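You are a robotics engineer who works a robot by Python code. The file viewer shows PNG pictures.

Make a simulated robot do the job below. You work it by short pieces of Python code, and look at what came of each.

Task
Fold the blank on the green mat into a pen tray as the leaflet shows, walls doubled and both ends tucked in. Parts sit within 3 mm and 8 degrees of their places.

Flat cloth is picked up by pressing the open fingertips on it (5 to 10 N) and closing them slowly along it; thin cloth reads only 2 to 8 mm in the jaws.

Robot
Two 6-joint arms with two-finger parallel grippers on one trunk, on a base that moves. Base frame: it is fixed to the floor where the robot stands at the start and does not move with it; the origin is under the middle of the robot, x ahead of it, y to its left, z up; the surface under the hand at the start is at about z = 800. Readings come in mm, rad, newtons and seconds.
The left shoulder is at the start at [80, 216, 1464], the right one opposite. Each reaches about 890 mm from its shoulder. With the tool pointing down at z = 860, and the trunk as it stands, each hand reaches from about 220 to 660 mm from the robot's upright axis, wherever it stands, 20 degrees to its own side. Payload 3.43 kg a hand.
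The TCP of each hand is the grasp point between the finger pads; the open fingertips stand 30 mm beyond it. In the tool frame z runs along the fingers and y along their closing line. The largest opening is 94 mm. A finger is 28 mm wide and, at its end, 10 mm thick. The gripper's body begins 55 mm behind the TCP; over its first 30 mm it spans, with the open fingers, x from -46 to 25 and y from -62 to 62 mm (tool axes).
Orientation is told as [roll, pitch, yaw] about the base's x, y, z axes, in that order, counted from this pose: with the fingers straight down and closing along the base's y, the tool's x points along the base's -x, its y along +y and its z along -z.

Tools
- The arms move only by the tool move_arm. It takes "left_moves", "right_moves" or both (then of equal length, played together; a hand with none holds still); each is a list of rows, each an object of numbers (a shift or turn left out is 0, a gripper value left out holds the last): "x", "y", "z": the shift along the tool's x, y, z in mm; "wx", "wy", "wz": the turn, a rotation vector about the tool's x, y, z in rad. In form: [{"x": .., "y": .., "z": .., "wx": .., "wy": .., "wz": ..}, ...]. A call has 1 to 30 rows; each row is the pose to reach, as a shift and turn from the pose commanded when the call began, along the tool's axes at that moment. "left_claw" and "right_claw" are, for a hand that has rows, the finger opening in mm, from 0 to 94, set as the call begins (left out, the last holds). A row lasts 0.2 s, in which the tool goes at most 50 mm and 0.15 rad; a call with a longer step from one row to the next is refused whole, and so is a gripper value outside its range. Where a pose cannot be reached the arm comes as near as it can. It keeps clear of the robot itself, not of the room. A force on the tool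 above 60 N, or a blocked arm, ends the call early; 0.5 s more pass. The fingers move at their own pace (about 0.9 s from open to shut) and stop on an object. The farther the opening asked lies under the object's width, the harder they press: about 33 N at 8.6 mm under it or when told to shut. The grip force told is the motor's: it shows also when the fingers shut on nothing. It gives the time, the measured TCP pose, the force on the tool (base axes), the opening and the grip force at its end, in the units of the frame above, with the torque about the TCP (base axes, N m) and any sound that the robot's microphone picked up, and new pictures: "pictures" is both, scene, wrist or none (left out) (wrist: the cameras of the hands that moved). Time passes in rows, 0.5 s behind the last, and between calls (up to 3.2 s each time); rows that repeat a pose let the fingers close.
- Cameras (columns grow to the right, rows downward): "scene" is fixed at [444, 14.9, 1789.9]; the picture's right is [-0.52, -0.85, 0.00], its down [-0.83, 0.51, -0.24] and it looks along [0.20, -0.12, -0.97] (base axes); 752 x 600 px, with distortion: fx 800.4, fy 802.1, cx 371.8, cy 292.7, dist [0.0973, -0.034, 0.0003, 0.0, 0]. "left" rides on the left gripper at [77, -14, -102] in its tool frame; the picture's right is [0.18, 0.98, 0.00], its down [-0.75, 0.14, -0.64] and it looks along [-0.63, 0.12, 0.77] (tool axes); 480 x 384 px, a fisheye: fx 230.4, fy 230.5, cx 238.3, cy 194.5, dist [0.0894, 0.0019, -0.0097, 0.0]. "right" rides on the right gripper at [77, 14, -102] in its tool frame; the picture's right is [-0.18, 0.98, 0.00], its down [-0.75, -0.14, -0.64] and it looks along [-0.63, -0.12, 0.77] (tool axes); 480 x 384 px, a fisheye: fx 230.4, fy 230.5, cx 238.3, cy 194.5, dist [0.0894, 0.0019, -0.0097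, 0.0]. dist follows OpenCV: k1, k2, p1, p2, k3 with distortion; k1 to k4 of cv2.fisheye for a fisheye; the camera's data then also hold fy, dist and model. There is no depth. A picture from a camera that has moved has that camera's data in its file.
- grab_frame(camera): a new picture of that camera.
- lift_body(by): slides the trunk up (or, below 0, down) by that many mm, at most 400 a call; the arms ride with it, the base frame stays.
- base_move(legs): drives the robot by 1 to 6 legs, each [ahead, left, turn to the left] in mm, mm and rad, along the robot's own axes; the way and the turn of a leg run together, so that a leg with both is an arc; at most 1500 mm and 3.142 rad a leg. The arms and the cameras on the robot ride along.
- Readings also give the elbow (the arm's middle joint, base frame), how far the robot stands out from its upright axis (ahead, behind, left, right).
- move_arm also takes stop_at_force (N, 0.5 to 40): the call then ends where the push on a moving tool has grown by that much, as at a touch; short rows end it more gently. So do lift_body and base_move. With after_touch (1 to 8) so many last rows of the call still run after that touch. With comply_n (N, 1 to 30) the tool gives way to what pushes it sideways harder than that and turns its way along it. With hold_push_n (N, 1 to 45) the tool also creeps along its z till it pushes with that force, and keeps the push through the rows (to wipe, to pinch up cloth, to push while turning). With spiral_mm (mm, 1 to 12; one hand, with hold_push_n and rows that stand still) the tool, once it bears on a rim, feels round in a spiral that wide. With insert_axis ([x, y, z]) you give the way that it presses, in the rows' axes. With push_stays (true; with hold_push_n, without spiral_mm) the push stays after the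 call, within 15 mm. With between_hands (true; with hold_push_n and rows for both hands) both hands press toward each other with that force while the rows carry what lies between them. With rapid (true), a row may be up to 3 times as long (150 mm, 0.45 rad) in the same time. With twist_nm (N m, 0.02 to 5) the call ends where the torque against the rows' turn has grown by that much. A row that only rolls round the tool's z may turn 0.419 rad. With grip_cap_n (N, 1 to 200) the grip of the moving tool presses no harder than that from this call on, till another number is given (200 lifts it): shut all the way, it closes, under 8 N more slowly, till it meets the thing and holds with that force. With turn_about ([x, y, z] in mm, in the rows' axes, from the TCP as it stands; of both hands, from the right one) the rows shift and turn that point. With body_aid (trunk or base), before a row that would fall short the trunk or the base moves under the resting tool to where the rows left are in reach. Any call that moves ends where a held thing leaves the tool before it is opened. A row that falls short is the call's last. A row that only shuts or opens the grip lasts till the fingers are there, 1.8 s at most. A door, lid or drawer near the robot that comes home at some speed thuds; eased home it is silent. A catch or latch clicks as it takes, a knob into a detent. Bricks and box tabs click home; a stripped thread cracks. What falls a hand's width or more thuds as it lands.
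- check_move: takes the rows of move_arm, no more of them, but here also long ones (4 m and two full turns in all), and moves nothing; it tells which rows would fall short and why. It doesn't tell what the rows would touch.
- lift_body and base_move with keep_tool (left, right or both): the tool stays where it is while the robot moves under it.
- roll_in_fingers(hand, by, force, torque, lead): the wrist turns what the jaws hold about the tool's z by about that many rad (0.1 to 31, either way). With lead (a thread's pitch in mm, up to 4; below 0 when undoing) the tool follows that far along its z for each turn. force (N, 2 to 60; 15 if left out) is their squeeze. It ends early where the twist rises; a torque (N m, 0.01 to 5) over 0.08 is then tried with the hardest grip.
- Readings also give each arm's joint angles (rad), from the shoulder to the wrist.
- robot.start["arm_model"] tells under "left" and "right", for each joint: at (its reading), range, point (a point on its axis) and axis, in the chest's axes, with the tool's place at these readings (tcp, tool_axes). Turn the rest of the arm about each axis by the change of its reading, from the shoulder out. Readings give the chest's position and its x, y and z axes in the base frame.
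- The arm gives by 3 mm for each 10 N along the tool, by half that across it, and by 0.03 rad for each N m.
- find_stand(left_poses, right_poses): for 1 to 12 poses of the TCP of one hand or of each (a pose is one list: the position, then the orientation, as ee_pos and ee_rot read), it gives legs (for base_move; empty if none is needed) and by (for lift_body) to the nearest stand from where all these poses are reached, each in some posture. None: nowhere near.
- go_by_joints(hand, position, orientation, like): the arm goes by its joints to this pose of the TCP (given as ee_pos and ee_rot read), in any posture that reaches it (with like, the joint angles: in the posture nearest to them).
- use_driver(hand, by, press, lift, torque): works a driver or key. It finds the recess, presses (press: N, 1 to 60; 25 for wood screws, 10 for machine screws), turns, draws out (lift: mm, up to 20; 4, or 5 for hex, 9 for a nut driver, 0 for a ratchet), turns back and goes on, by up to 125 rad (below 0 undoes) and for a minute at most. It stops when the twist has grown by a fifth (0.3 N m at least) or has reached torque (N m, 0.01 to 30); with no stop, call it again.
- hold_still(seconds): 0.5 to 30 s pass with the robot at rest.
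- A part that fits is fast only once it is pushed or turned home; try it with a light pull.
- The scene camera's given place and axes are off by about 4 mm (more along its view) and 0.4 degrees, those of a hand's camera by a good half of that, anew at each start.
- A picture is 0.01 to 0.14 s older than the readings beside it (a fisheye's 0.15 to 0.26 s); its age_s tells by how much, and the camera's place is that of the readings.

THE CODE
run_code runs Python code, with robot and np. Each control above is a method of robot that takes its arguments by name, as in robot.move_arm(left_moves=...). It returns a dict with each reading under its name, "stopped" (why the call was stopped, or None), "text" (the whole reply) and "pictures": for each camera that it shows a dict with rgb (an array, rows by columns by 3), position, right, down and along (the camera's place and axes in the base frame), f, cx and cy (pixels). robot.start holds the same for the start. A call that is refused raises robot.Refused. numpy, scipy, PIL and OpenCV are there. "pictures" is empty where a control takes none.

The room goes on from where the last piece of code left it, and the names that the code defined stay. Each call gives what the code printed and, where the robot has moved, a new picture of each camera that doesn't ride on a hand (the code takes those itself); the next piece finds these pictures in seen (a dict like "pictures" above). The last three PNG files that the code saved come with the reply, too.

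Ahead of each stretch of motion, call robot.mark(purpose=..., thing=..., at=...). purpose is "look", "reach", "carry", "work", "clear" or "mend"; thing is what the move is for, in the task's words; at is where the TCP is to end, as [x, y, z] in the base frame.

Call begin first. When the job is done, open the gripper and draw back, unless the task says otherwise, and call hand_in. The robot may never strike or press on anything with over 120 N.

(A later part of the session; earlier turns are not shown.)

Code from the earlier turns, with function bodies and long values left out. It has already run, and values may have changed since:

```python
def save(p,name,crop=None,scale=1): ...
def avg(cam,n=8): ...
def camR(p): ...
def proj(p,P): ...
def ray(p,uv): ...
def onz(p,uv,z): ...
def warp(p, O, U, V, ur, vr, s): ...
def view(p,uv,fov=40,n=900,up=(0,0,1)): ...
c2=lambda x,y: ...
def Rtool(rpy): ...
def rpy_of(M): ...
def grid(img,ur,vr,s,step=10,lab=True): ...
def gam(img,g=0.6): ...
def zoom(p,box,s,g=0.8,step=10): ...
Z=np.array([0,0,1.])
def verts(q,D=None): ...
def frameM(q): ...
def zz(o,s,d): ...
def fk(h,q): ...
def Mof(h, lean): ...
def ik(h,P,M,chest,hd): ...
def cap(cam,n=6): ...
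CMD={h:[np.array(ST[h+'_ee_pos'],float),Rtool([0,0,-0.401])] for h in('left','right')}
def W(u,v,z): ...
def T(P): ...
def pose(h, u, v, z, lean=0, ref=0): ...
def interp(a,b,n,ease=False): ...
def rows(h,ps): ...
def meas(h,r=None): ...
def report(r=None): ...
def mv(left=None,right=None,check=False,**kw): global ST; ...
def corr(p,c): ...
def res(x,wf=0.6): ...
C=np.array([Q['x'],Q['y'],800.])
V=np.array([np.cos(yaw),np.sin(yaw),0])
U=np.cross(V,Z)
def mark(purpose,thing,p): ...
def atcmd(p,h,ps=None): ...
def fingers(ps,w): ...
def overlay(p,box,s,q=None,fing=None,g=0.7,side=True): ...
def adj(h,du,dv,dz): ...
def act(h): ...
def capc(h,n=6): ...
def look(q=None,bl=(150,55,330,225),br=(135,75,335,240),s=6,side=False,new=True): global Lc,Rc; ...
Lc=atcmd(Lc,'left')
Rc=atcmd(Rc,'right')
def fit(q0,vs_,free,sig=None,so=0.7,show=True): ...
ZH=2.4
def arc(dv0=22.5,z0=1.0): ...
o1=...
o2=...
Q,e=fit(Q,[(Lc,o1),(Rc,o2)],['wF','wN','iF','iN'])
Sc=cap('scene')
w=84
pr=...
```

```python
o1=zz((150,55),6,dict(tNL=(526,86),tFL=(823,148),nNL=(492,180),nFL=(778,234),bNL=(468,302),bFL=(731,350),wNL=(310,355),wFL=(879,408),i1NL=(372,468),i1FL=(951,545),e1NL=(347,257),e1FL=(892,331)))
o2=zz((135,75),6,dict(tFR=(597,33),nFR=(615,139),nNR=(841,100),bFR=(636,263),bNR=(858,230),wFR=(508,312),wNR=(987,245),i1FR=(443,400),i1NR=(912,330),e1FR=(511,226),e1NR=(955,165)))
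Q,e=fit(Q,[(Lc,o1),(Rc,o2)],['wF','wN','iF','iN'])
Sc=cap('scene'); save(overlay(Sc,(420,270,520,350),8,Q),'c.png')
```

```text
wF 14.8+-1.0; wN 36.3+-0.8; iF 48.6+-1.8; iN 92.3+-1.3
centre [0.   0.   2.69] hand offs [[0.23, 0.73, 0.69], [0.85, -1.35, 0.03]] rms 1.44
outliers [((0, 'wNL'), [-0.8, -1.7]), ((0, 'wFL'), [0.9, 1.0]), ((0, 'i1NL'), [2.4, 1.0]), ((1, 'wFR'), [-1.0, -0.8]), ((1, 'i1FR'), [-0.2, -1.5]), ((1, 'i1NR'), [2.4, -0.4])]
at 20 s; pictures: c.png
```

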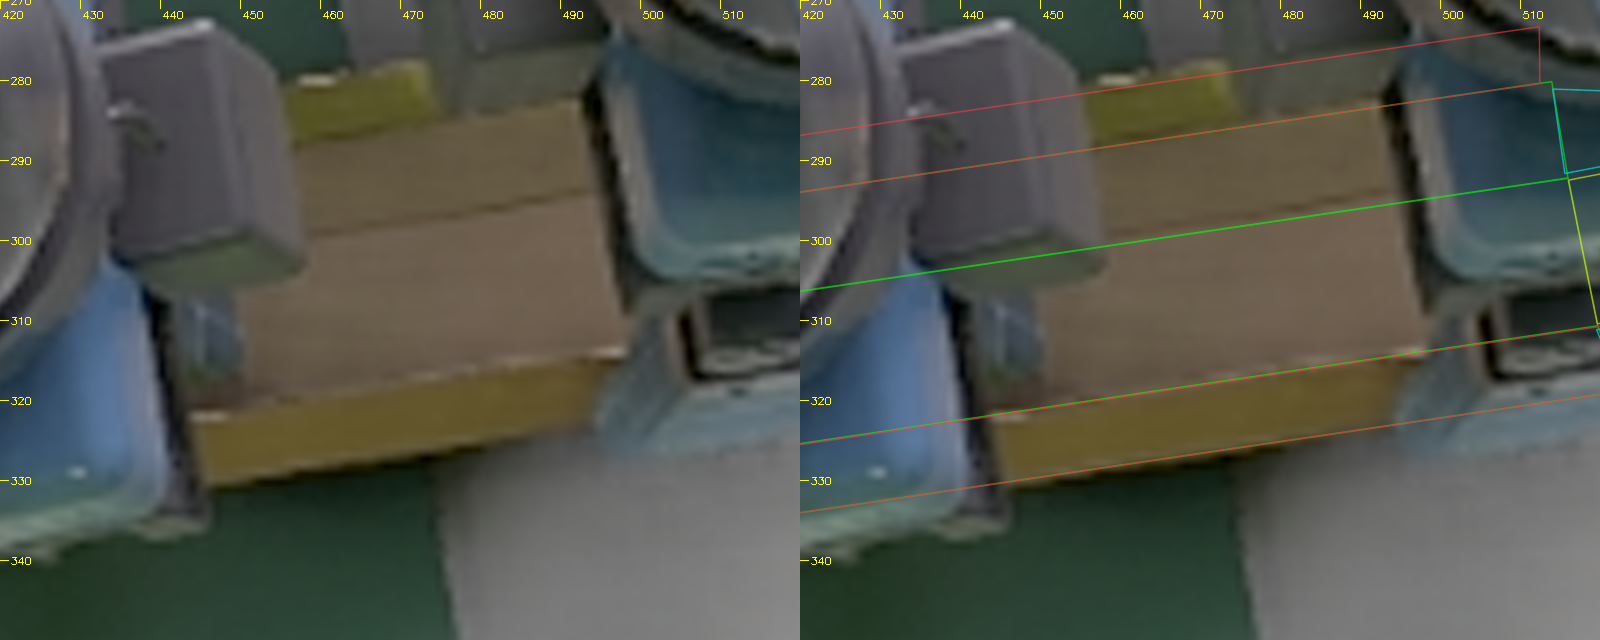

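```python
adj('right',0.1,0,-0.7); adj('left',0,0.3,0.3)
pr=[pose('right',45,v,z,0) for v,z in((16,14),(9,12),(3,9),(0.5,5.5),(0,3),(0,1.8),(0,1.5))]
pl=[pose('left',-46.8,0.4,z,20,14) for z in(1.1,1.1,3,12,24,33,36)]
mark('work','fold both long walls upright',pr[-1])
r=mv(pl,pr,right_claw=74)
r=mv(None,[pr[-1]],right_claw=26,grip_cap_n=4); look()
```

```text
t 21.7 stopped None {"left joints allow a turn about the tool's z of": [1.571, -2.443], "right joints allow a turn about the tool's z of": [4.189, -1.745]}
  left tip [-34.38   1.2   41.6 ] err [-0.73  0.8   0.81] rot [ 0.    0.06 -0.28] F [ 0.08 -0.18 -0.3 ] w 0.2 g 25.7
  right tip [44.17  1.58  3.2 ] err [-0.83  1.58  1.7 ] rot [ 0.17  0.23 -0.2 ] F [ 0.62 -0.71  0.  ] w 75.4 g 0.3
t 25.3 stopped None {'left_mean force': [0.03, 0.08, -0.12], 'right_mean force': [-0.13, -0.15, 0.08], "right joints allow a turn about the tool's z of": [4.189, -1.745]}
  left tip [-34.47   1.17  41.5 ] err [-0.82  0.77  0.71] rot [ 0.    0.06 -0.28] F [ 0.28 -1.18 -0.3 ] w 0.2 g 25.7
  right tip [43.15 -0.58  1.6 ] err [-1.85 -0.58  0.1 ] rot [-0.06  0.29 -0.2 ] F [-0.22  0.02  0.5 ] w 24.4 g 2.0
cam off [-1.31  2.14  0.61] [-0.39  0.9  -0.7 ]
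at 25 s; pictures: scene, a.png, b.png
```

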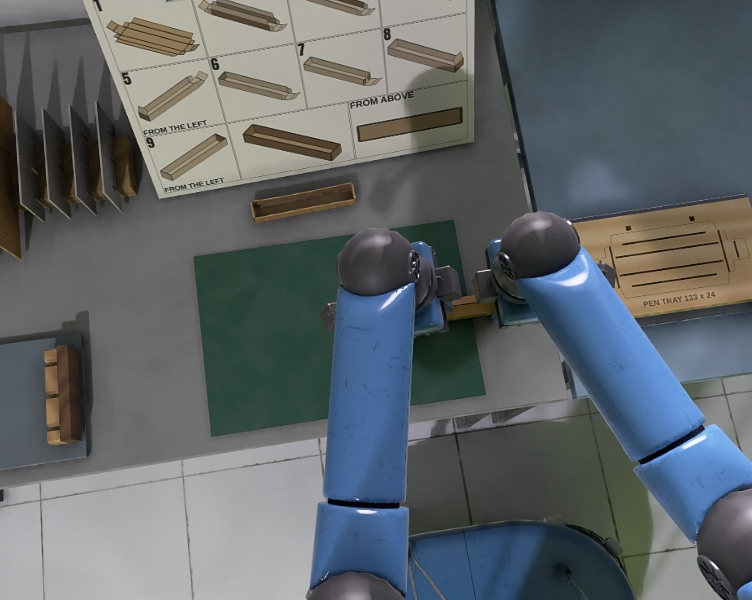

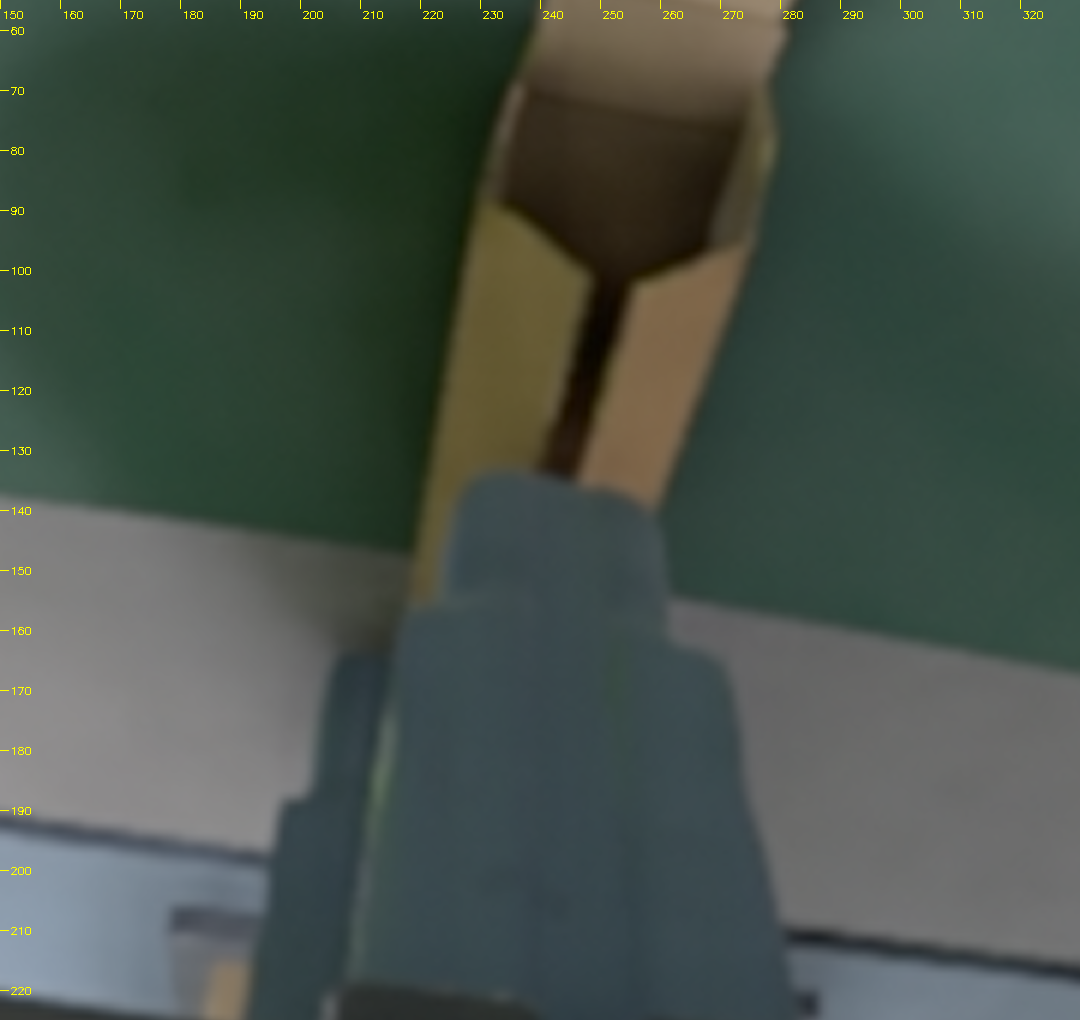

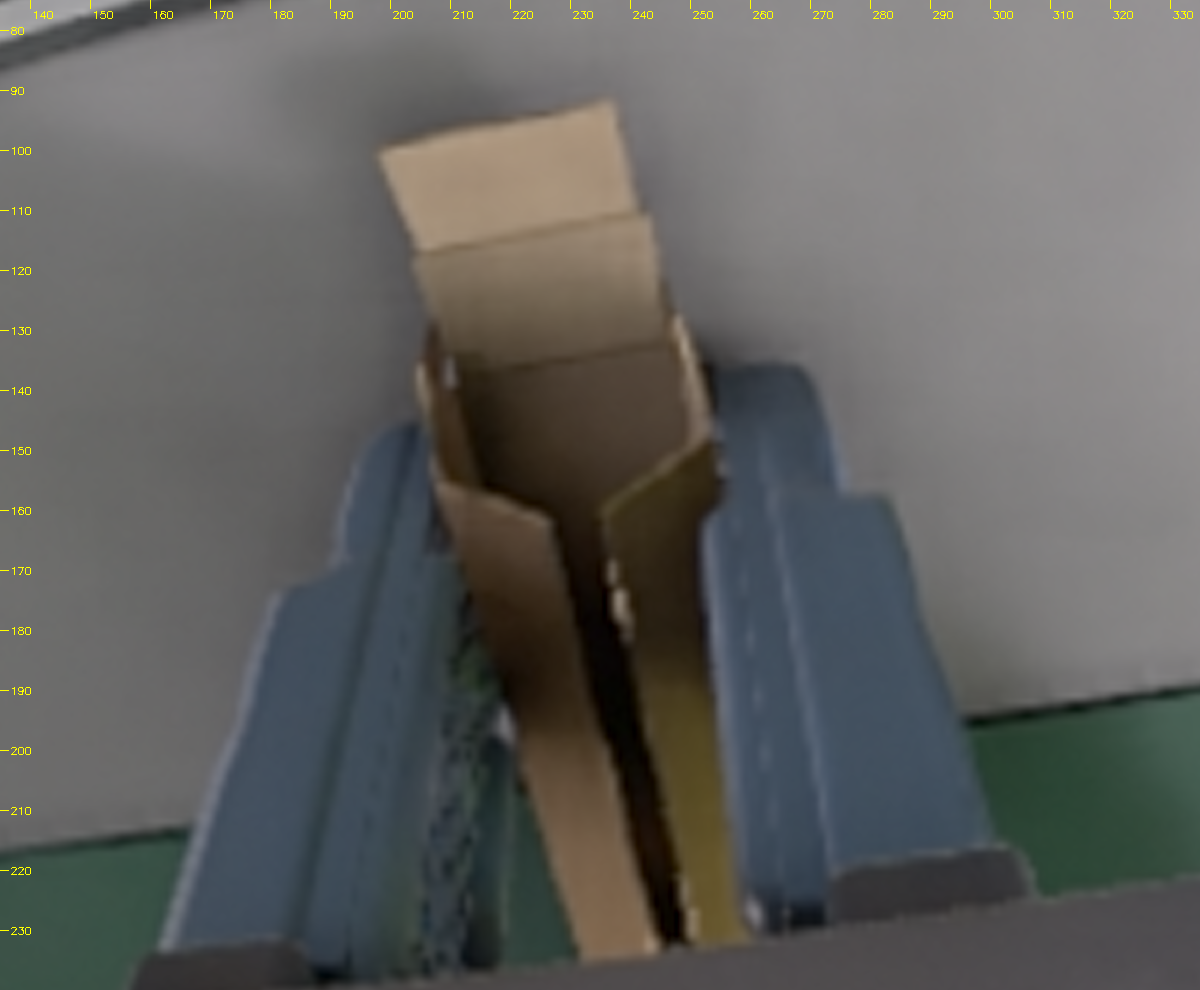

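```python
look(None,bl=(195,25,305,175),br=(170,80,280,235),s=7)
```

```text
cam off [-1.31  2.14  0.61] [-0.39  0.9  -0.7 ]
at 25 s; pictures: a.png, b.png
```

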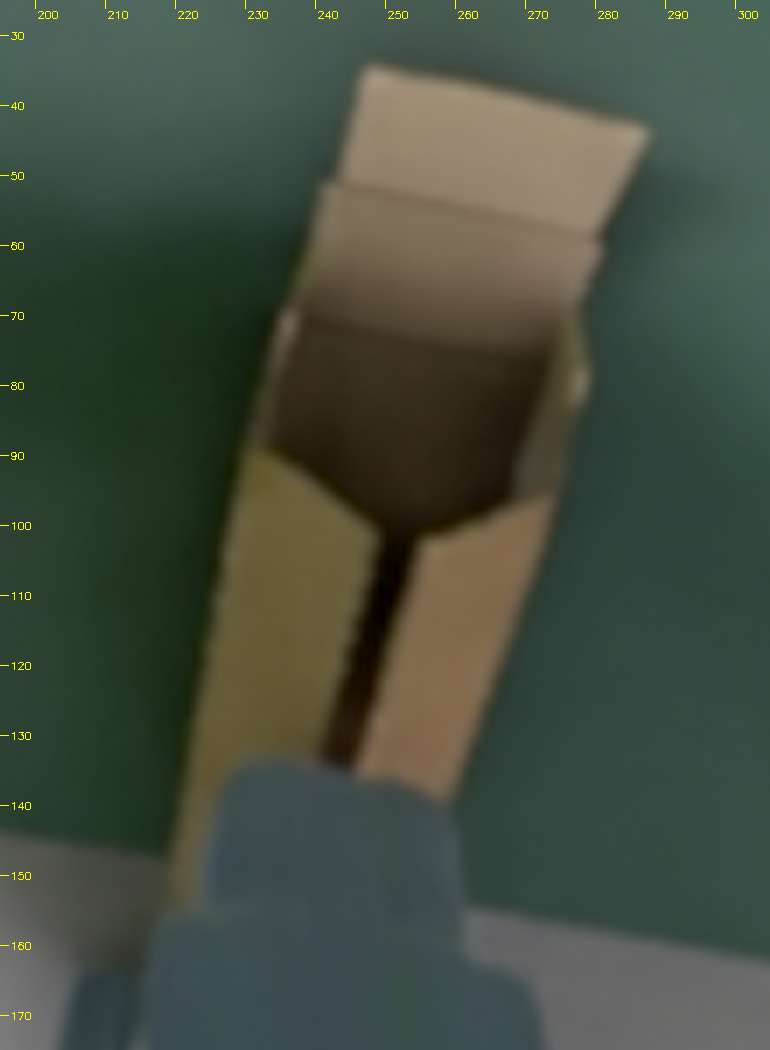

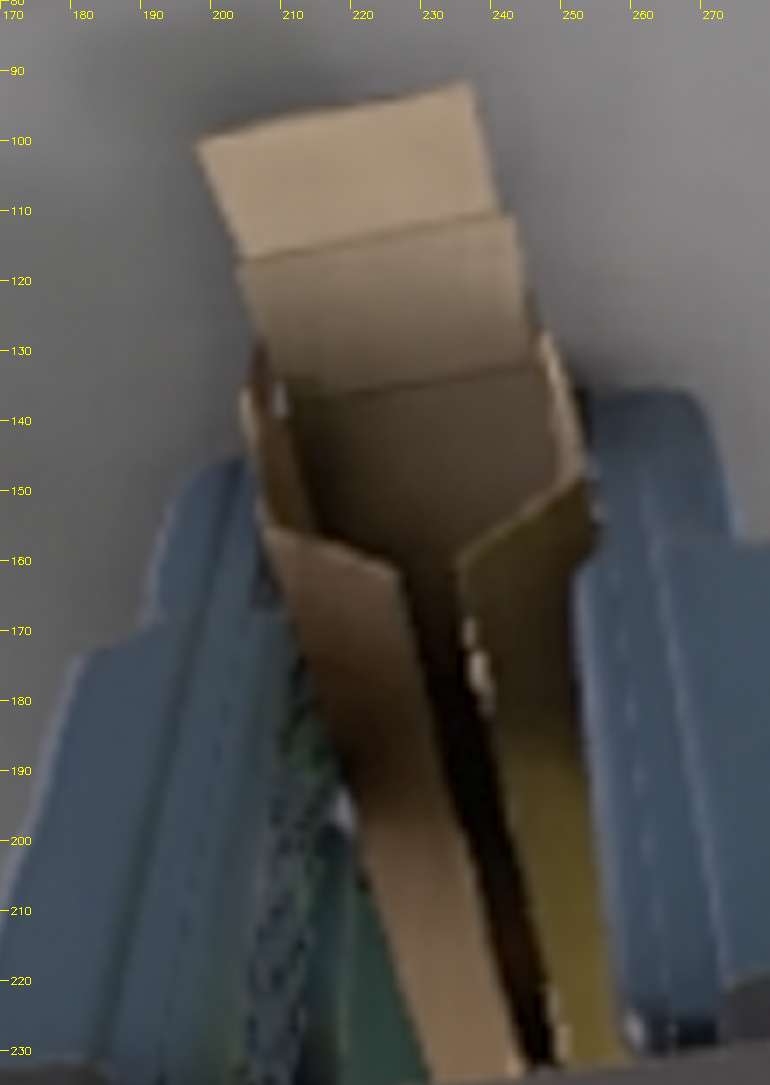

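```python
o1=zz((195,25),7,dict(tNL=(363,63),tFL=(652,129),nNL=(322,180),nFL=(606,243),bNL=(296,313),bFL=(552,365),i0NL=(258,447),i0FL=(551,492),i1NL=(383,530),i1FL=(416,541),e1NL=(289,308),e1FL=(583,368)))
o2=zz((170,80),7,dict(tFR=(195,140),tNR=(472,81),nFR=(236,263),nNR=(514,212),bFR=(281,403),bNR=(542,362),i0FR=(268,526),i0NR=(584,474),i1FR=(399,569),i1NR=(456,562),e1FR=(245,385),e1NR=(543,330)))
Q,e=fit(Q,[(Lc,o1),(Rc,o2)],['x','y','z','yaw','pitch','roll','wF','wN','iF','iN'])
look(Q,bl=(195,25,305,175),br=(170,80,280,235),s=7,new=False)
```

```text
x 571.7+-0.5; y -199.3+-0.5; z 804.7+-0.6; yaw -22.7+-0.2; pitch 0.1+-0.4; roll -0.3+-0.5; wF 91.3+-0.7; wN 84.8+-0.7; iF 51.0+-1.6; iN 55.4+-1.7
centre [-3.49  0.95  4.67] hand offs [[0.22, -0.64, -0.13], [-0.21, 0.64, 0.13]] rms 1.18
outliers [((0, 'bNL'), [-1.3, 0.8]), ((0, 'bFL'), [0.6, 1.3]), ((0, 'i0NL'), [-0.6, -1.8]), ((1, 'bFR'), [-0.1, 1.3]), ((1, 'bNR'), [1.6, 0.4])]
at 25 s; pictures: a.png, b.png
```

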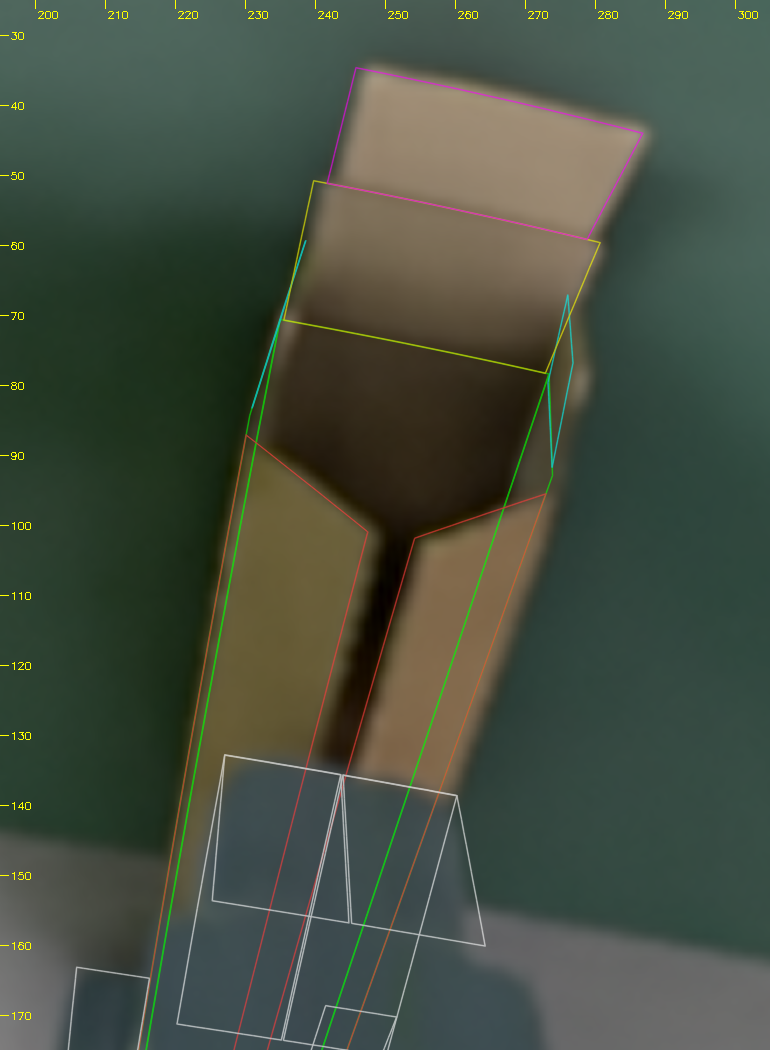

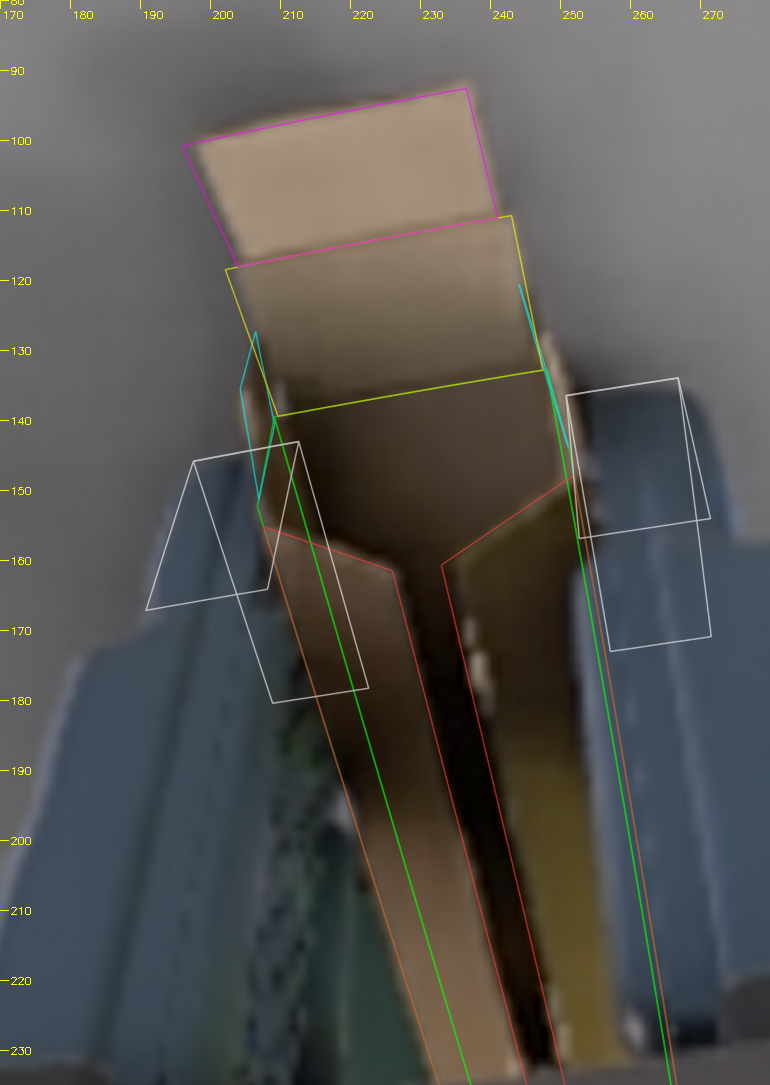

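```python
C=C+U*-90; Q['x'],Q['y']=(np.array([Q['x'],Q['y']])-86.5*U[:2])
ts=[0.02,0.12,0.3,0.52,0.73,0.89,0.98,1,1,1]
zr=[5,7,7,7,6.5,5.5,4.2,3.4,3.4,3.4]; zl=[39,41,41,41,40,37,33,29.5,27,25.8]
pr=[pose('right',135-86.5*t,0,z,0) for t,z in zip(ts,zr)]
pl=[pose('left',43.2-85.2*t,0.4+1.1*t,z,20,14) for t,z in zip(ts,zl)]
mark('carry','blank, wholly onto the green mat',pr[-1])
r=mv(pl,pr); look(None,bl=(185,45,305,195),br=(170,80,290,235),s=7)
```

```text
t 27.9 stopped None {"left joints allow a turn about the tool's z of": [1.396, -2.443], "right joints allow a turn about the tool's z of": [4.014, -1.92]}
  left tip [-29.45   1.92  32.1 ] err [-0.6   0.42  1.51] rot [ 0.    0.06 -0.28] F [ 1.01 -0.34  2.4 ] w 0.2 g 26.0
  right tip [46.57  1.32  4.2 ] err [-1.93  1.32  0.8 ] rot [ 0.11  0.23 -0.2 ] F [-0.13  0.05 -1.6 ] w 24.9 g 1.9
cam off [-0.76  1.47  0.28] [0.5  0.85 1.1 ]
at 28 s; pictures: scene, a.png, b.png
```

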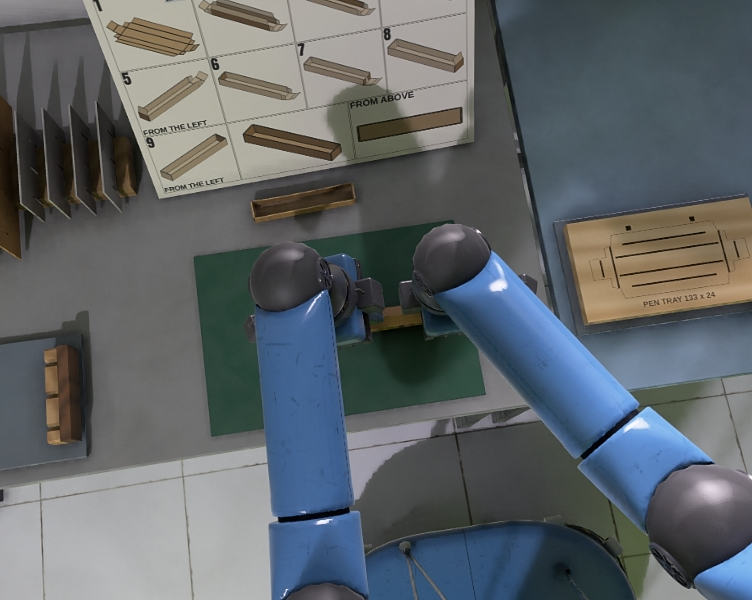

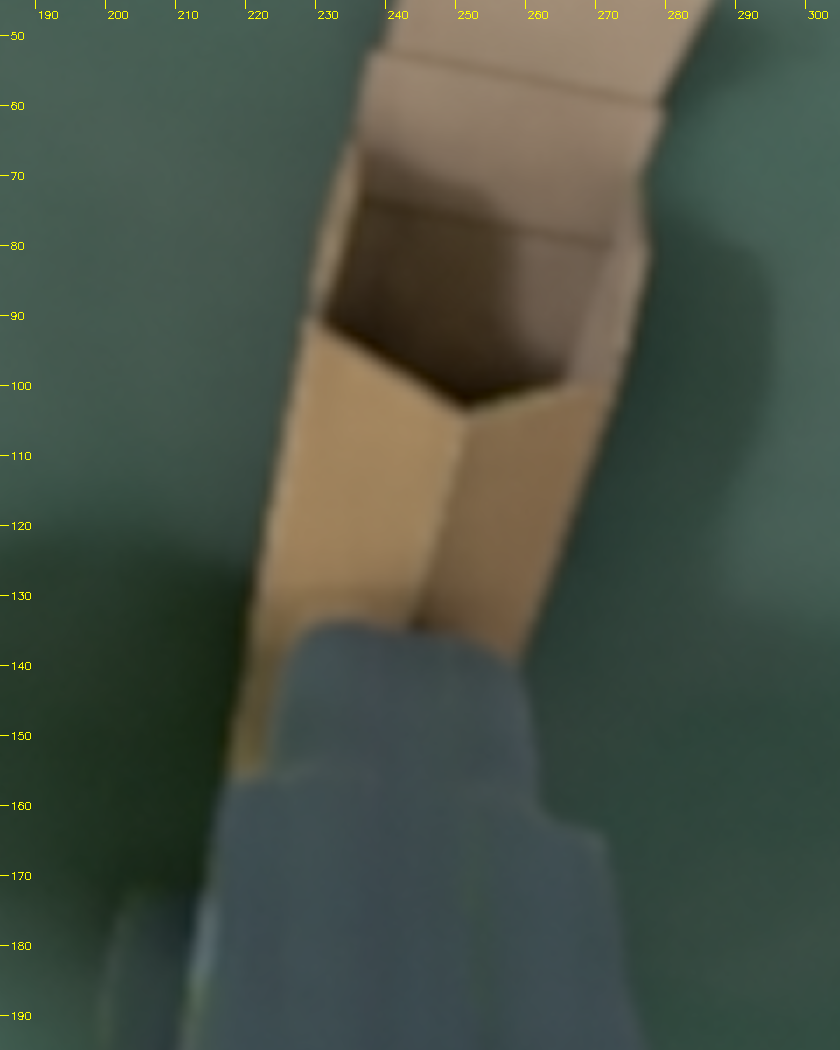

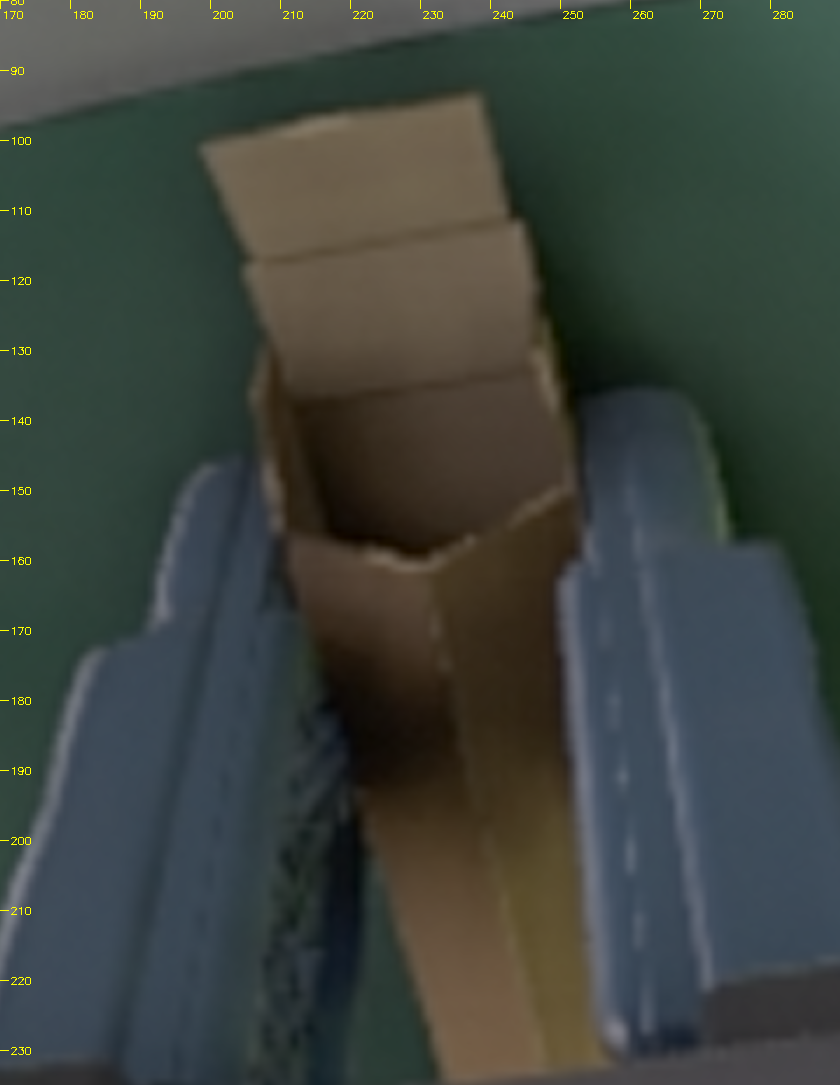

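```python
pl=[pose('left',-42,1.6,z,20,14) for z in(25.4,24.8,24,23,21.8,20.4,18.8,17,15,13)]
pr=[pose('right',48.5,0,3.4-0.04*(i+1),0) for i in range(len(pl))]
mark('work','fold both inner panels down to double the long walls',pose('left',-42,1.6,3,20,14))
r=mv(pl,pr,right_claw=34,grip_cap_n=10); look(None,bl=(185,55,305,205),br=(170,80,290,235),s=7)
print(r['right_joint angles'])
```

```text
t 30.8 stopped None {"left joints allow a turn about the tool's z of": [1.396, -2.443], "right joints allow a turn about the tool's z of": [4.014, -1.92]}
  left tip [-29.39   2.05  18.5 ] err [-0.55  0.45  0.71] rot [ 0.    0.06 -0.28] F [ 0.21 -0.24  0.3 ] w 0.2 g 25.9
  right tip [47.66  1.56  3.6 ] err [-0.84  1.56  0.6 ] rot [ 0.11  0.23 -0.2 ] F [ 0.57 -0.85  2.  ] w 33.4 g 0.1
cam off [-1.44  0.47  0.11] [ 0.3  0.2 -1.5]
[-0.52, 0.532, 0.0, 0.894, 0.003, -1.424, -1.052]
at 31 s; pictures: scene, a.png, b.png
```

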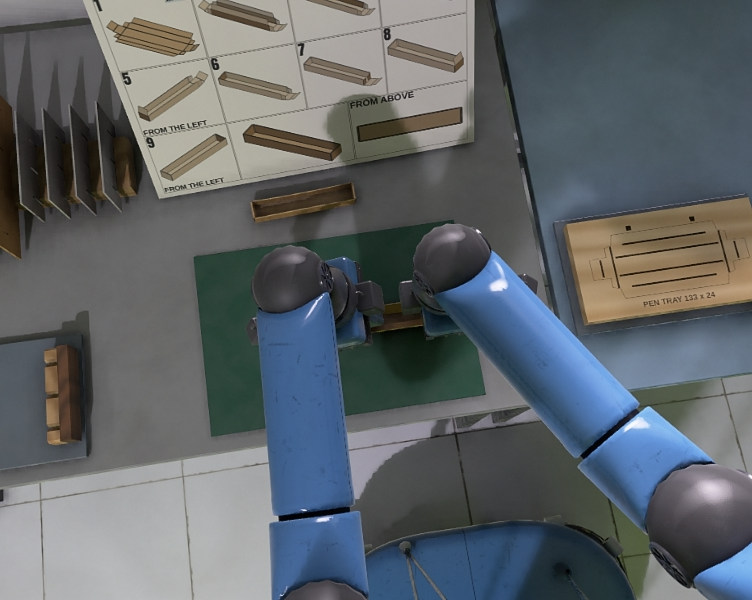

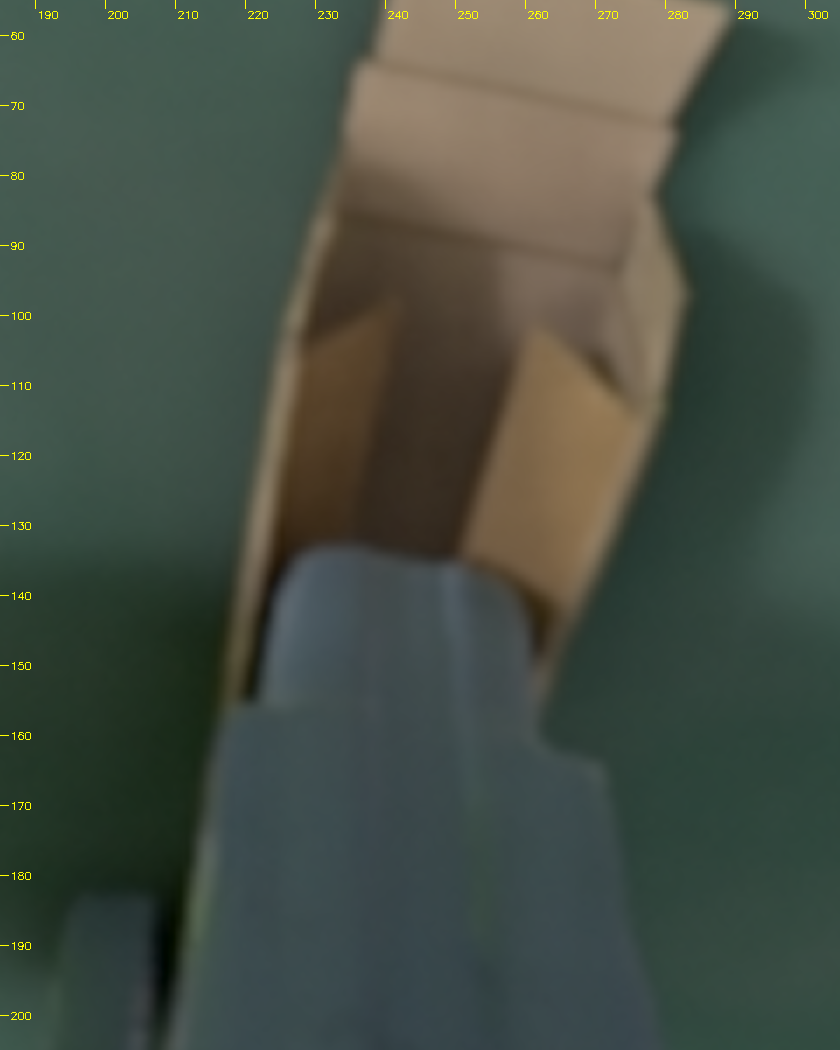

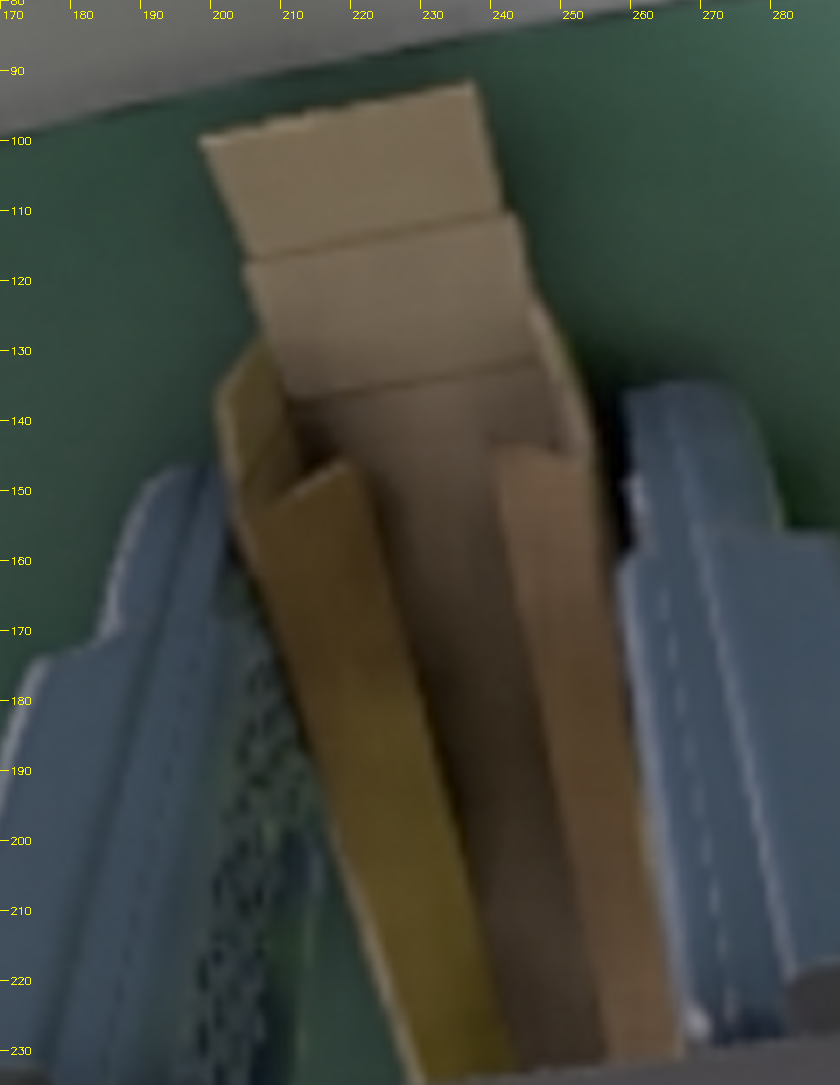

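```python
pl=[pose('left',-42,1.8,z,20,14) for z in(11,8.5,6,4,2.8,2.3,2.2)]
pr=[pose('right',48.5,0,3.0+0.07*(i+1),0) for i in range(len(pl))]
r=mv(pl,pr,right_claw=25,grip_cap_n=6); print(r['text'][-400:]); look(None,bl=(185,55,305,205),br=(170,80,290,235),s=7)
```

```text
t 32.6 stopped None {"left joints allow a turn about the tool's z of": [1.396, -2.618], "right joints allow a turn about the tool's z of": [4.014, -1.92]}
  left tip [-29.56   3.02   8.5 ] err [-0.71  1.22  1.51] rot [ 0.11  0.06 -0.24] F [ 0.34 -1.59  3.4 ] w 0.2 g 25.2
  right tip [47.4  0.9  3.5] err [-1.1   0.9   0.01] rot [ 0.11  0.23 -0.2 ] F [0.09 0.04 0.9 ] w 25.4 g 0.0
278.0, -203.4, 1120.6]
left joints allow a turn about the tool's z of: [1.396, -2.618]
right joints allow a turn about the tool's z of: [4.014, -1.92]
trunk travel left (down, up): [-746.0, 94.0]
robot x, y, heading: [78.0, 1.5, -0.397]
stands out: [586.0, 406.0, 346.0, 359.0]
chest position: [75.7, 2.8, 1414.2]
chest axes: [[0.9204, -0.3909, 0.0003], [0.3909, 0.9204, 0.0001], [-0.0003, 0.0, 1.0]]
cam off [-0.14  0.59  1.41] [ 0.39 -0.17 -0.29]
at 33 s; pictures: scene, a.png, b.png
```

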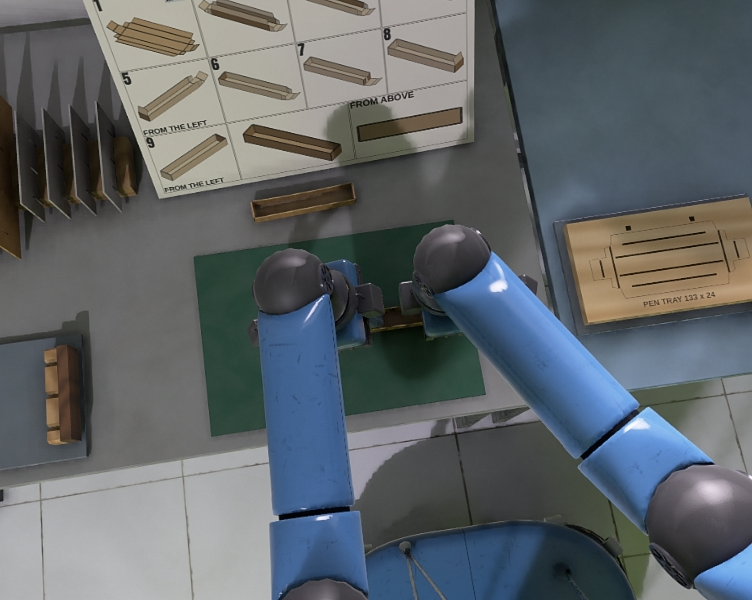

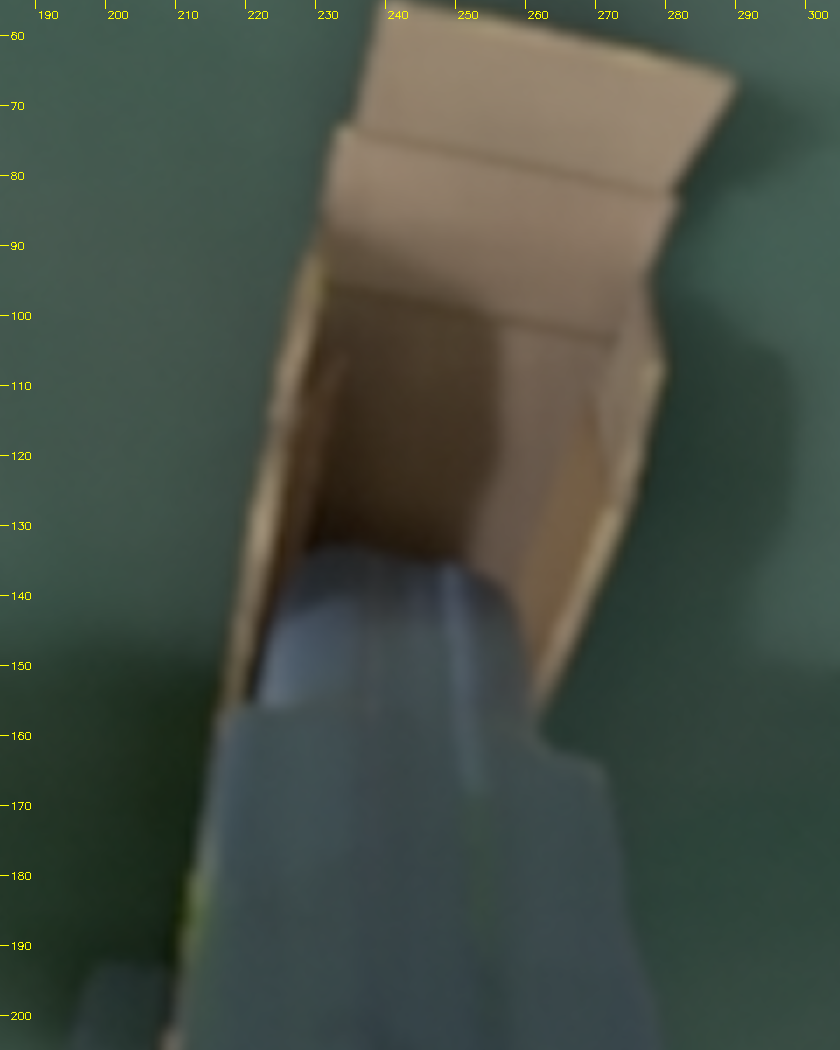

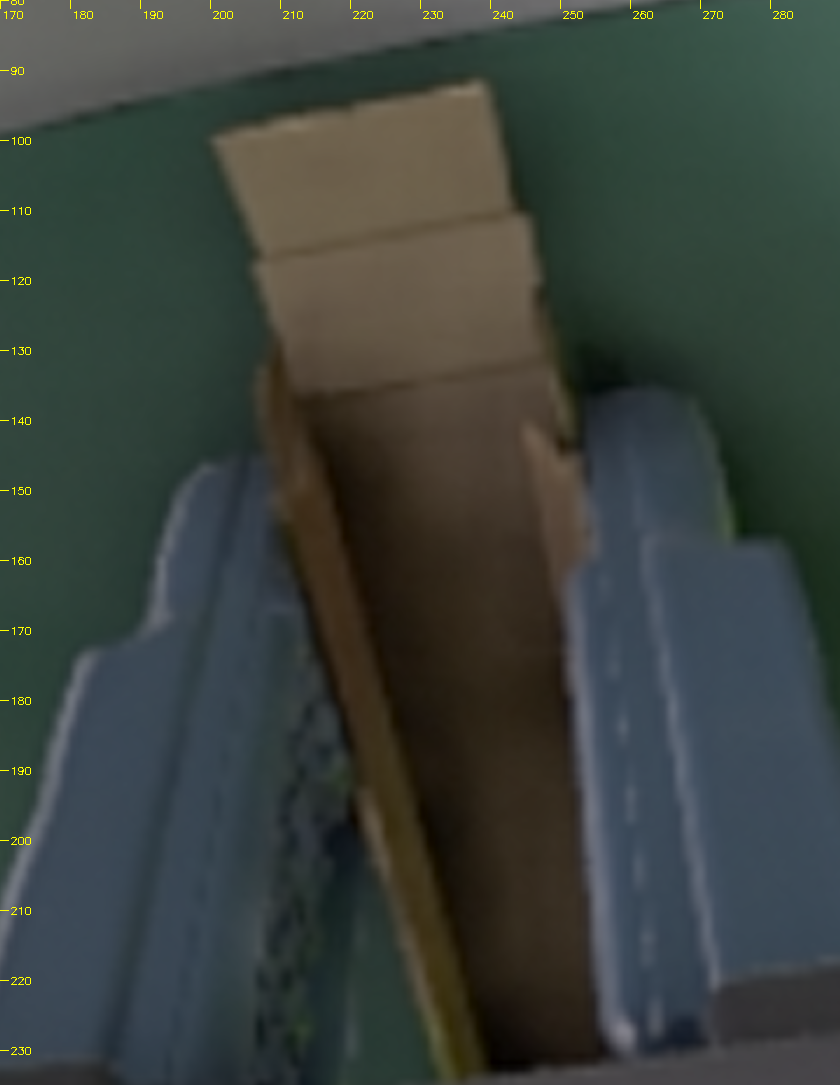

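```python
mark('work','press the doubled long walls flat',CMD['left'])
r=mv([CMD['left']]*5,[CMD['right']]*5,left_claw=6,right_claw=22,grip_cap_n=12); print(r['text'][:1200]); look(None,bl=(185,55,305,205),br=(170,80,290,235),s=7)
```

```text
t 34.2 stopped None {'left_mean force': [-1.8, 0.62, 4.18], 'right_mean force': [1.34, -0.49, 0.34], "left joints allow a turn about the tool's z of": [1.396, -2.618], "right joints allow a turn about the tool's z of": [4.014, -1.92]}
  left tip [-29.63   2.57   8.6 ] err [-0.78  0.77  1.61] rot [-0.05  0.06 -0.36] F [-0.8  -3.26  3.7 ] w 2.6 g 0.0
  right tip [47.37  1.25  3.6 ] err [-1.13  1.25  0.11] rot [ 0.17  0.23 -0.32] F [-0.32  2.58 -0.7 ] w 24.7 g 7.0
t: 34.2
left_ee_pos: [622.1, -83.4, 836.8]
left_ee_rot: [-0.001, -0.348, -1.973]
left_wrist_force: [-2.7, 2.0, 3.7]
left_mean force: [-1.8, 0.62, 4.18]
left_wrist_torque: [0.0, 0.05, -0.08]
left_grip_width: 2.6
left_grasp_force: 0.0
left_joint angles: [-0.024, 0.293, 0.0, 1.239, 0.347, -1.529, -1.562]
left_elbow: [364.9, 112.3, 1075.4]
right_ee_pos: [587.0, -163.4, 833.6]
right_ee_rot: [-0.003, -0.004, 1.169]
right_wrist_force: [2.5, -0.7, -0.7]
right_mean force: [1.34, -0.49, 0.34]
right_wrist_torque: [-0.03, -0.01, -0.09]
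right_grip_width: 24.7
right_grasp_force: 7.0
right_joint angles: [-0.522, 0.532, 0.0, 0.894, 0.002, -1.422, -1.049]
right_elbow: [280.8, -201.6, 1123.3]
left joints allow a turn about the tool's z of: [1.396, -2.618]
right joints allow a turn about the tool's z of: [4.014, -1.92]
trunk travel left (down, up): [-746.0, 94.0]
robot x, y, heading: [78.0, 1.5, -0.397]
stands out: [587.0, 406.0, 346.0, 359.0]
chest position: [75.8, 2.8, 1414.2]
chest axes: [[0.9204, -0.3909, 0.0002], [0.3909, 0.9204, 0.0], [-0.0002, 0.0, 1.0]]
cam off [0.52 1.16 1.44] [-0.17 -0.97 -0.14]
at 34 s; pictures: scene, a.png, b.png
```

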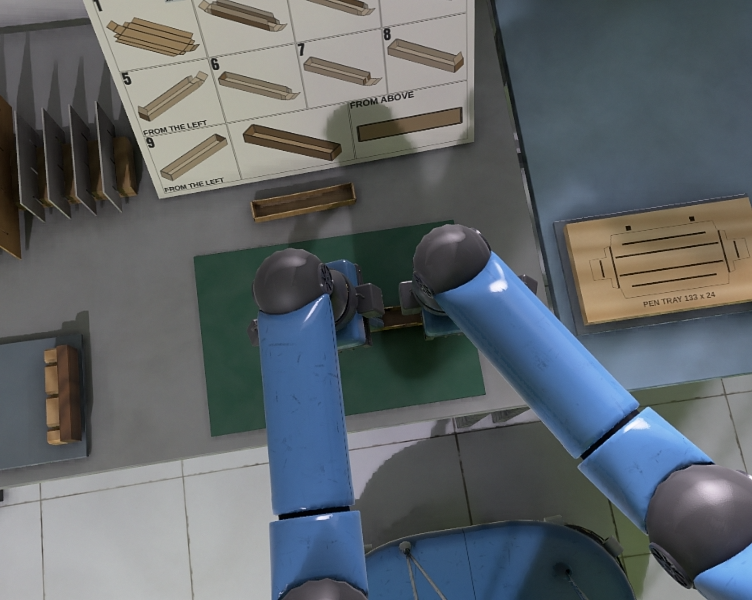

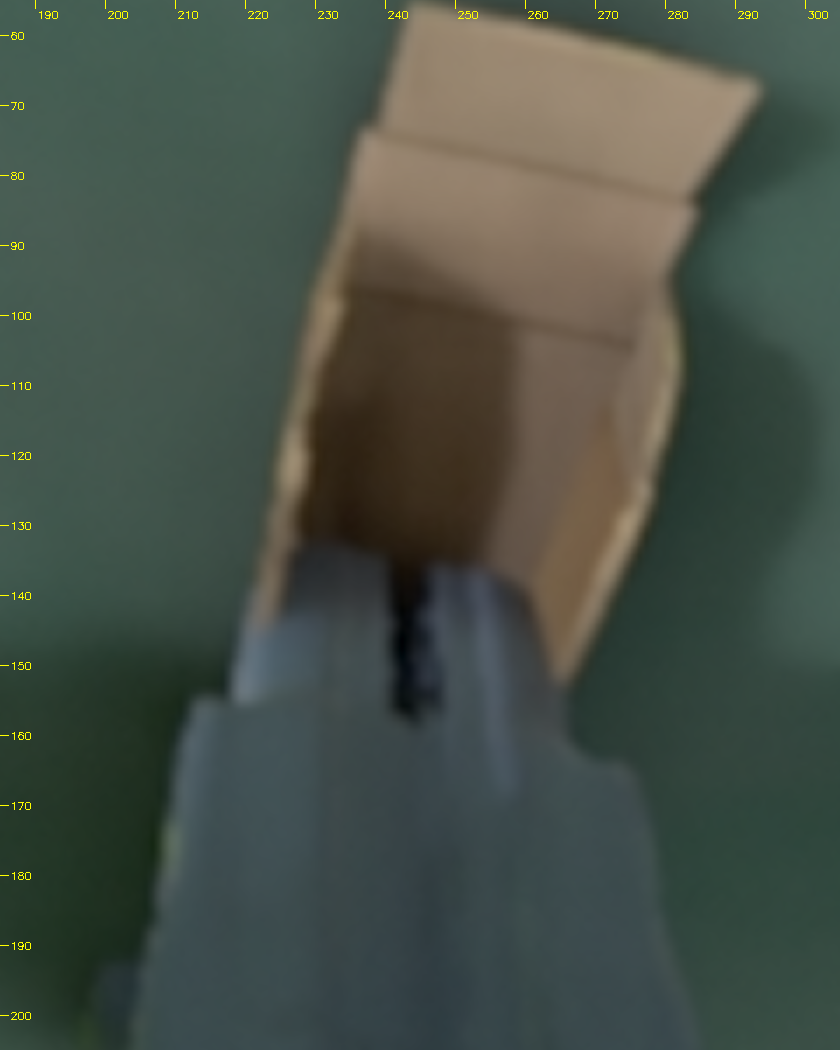

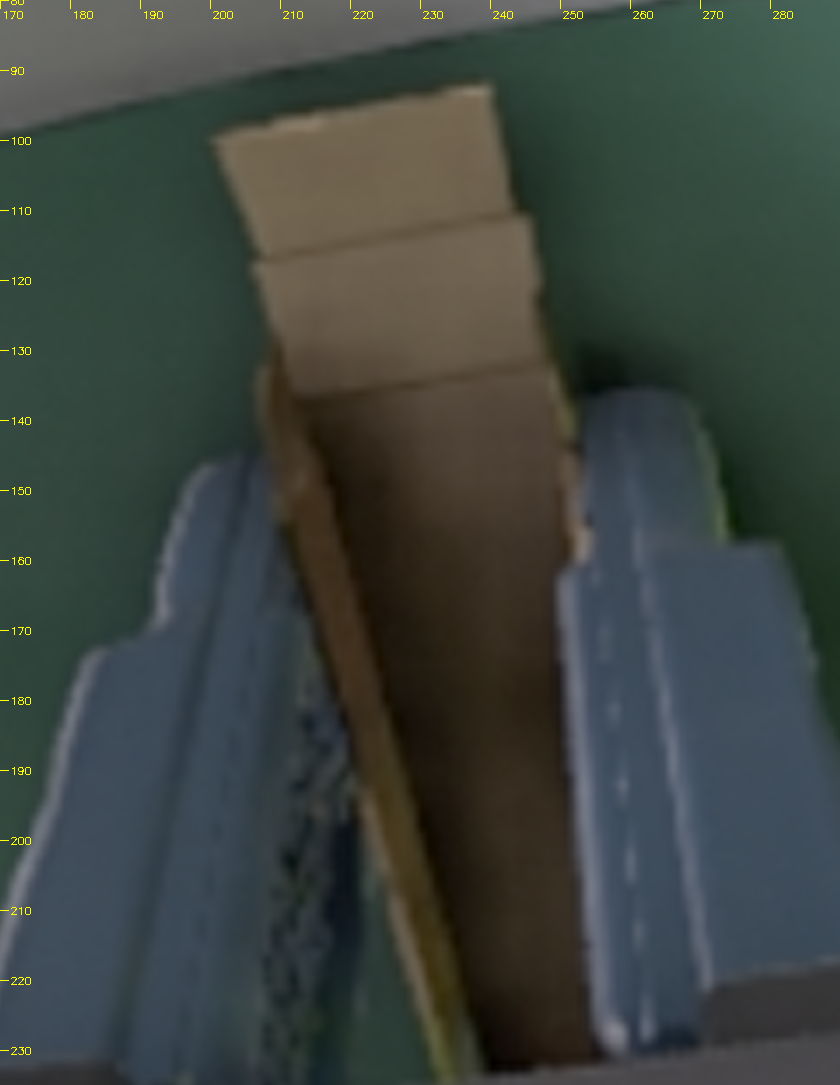

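```python
o1=zz((185,55),7,dict(tNL=(408,0),tFL=(763,85),nNL=(362,128),nFL=(698,206),mNL=(340,287),mFL=(636,346)))
o2=zz((170,80),7,dict(tFR=(211,136),tNR=(491,85),nFR=(252,262),nNR=(529,213),mFR=(300,398),mNR=(550,360)))
Q.update(wF=90,wN=90,iF=175,iN=178,z=802.8,roll=0,pitch=0)
Q,e=fit(Q,[(Lc,o1),(Rc,o2)],['x','y','yaw'],so=1.0)
def shifted(p,e):
    p=dict(p); p['position']=p['position']+e@np.array([U,V,Z]); return p
Ls,Rs=shifted(Lc,e[0]),shifted(Rc,e[1])
save(overlay(Ls,(210,85,290,170),10,Q,g=0.55),'a.png'); save(overlay(Rs,(195,120,265,235),9,Q,g=0.55),'b.png')
Sc=cap('scene'); save(overlay(Sc,(370,290,430,345),12,Q),'c.png')
def loc(P,q=None):
    q=q or Q; return (np.asarray(P)-np.array([q['x'],q['y'],q['z']]))@frameM(q)
```

```text
x 605.5+-0.7; y -118.3+-0.7; yaw -22.9+-0.2
centre [-1.28  0.84  2.8 ] hand offs [[0.09, -0.34, 1.07], [-0.09, 0.34, 0.8]] rms 1.09
outliers [((0, 'mNL'), [-1.8, -0.9])]
at 34 s; pictures: a.png, b.png, c.png
```

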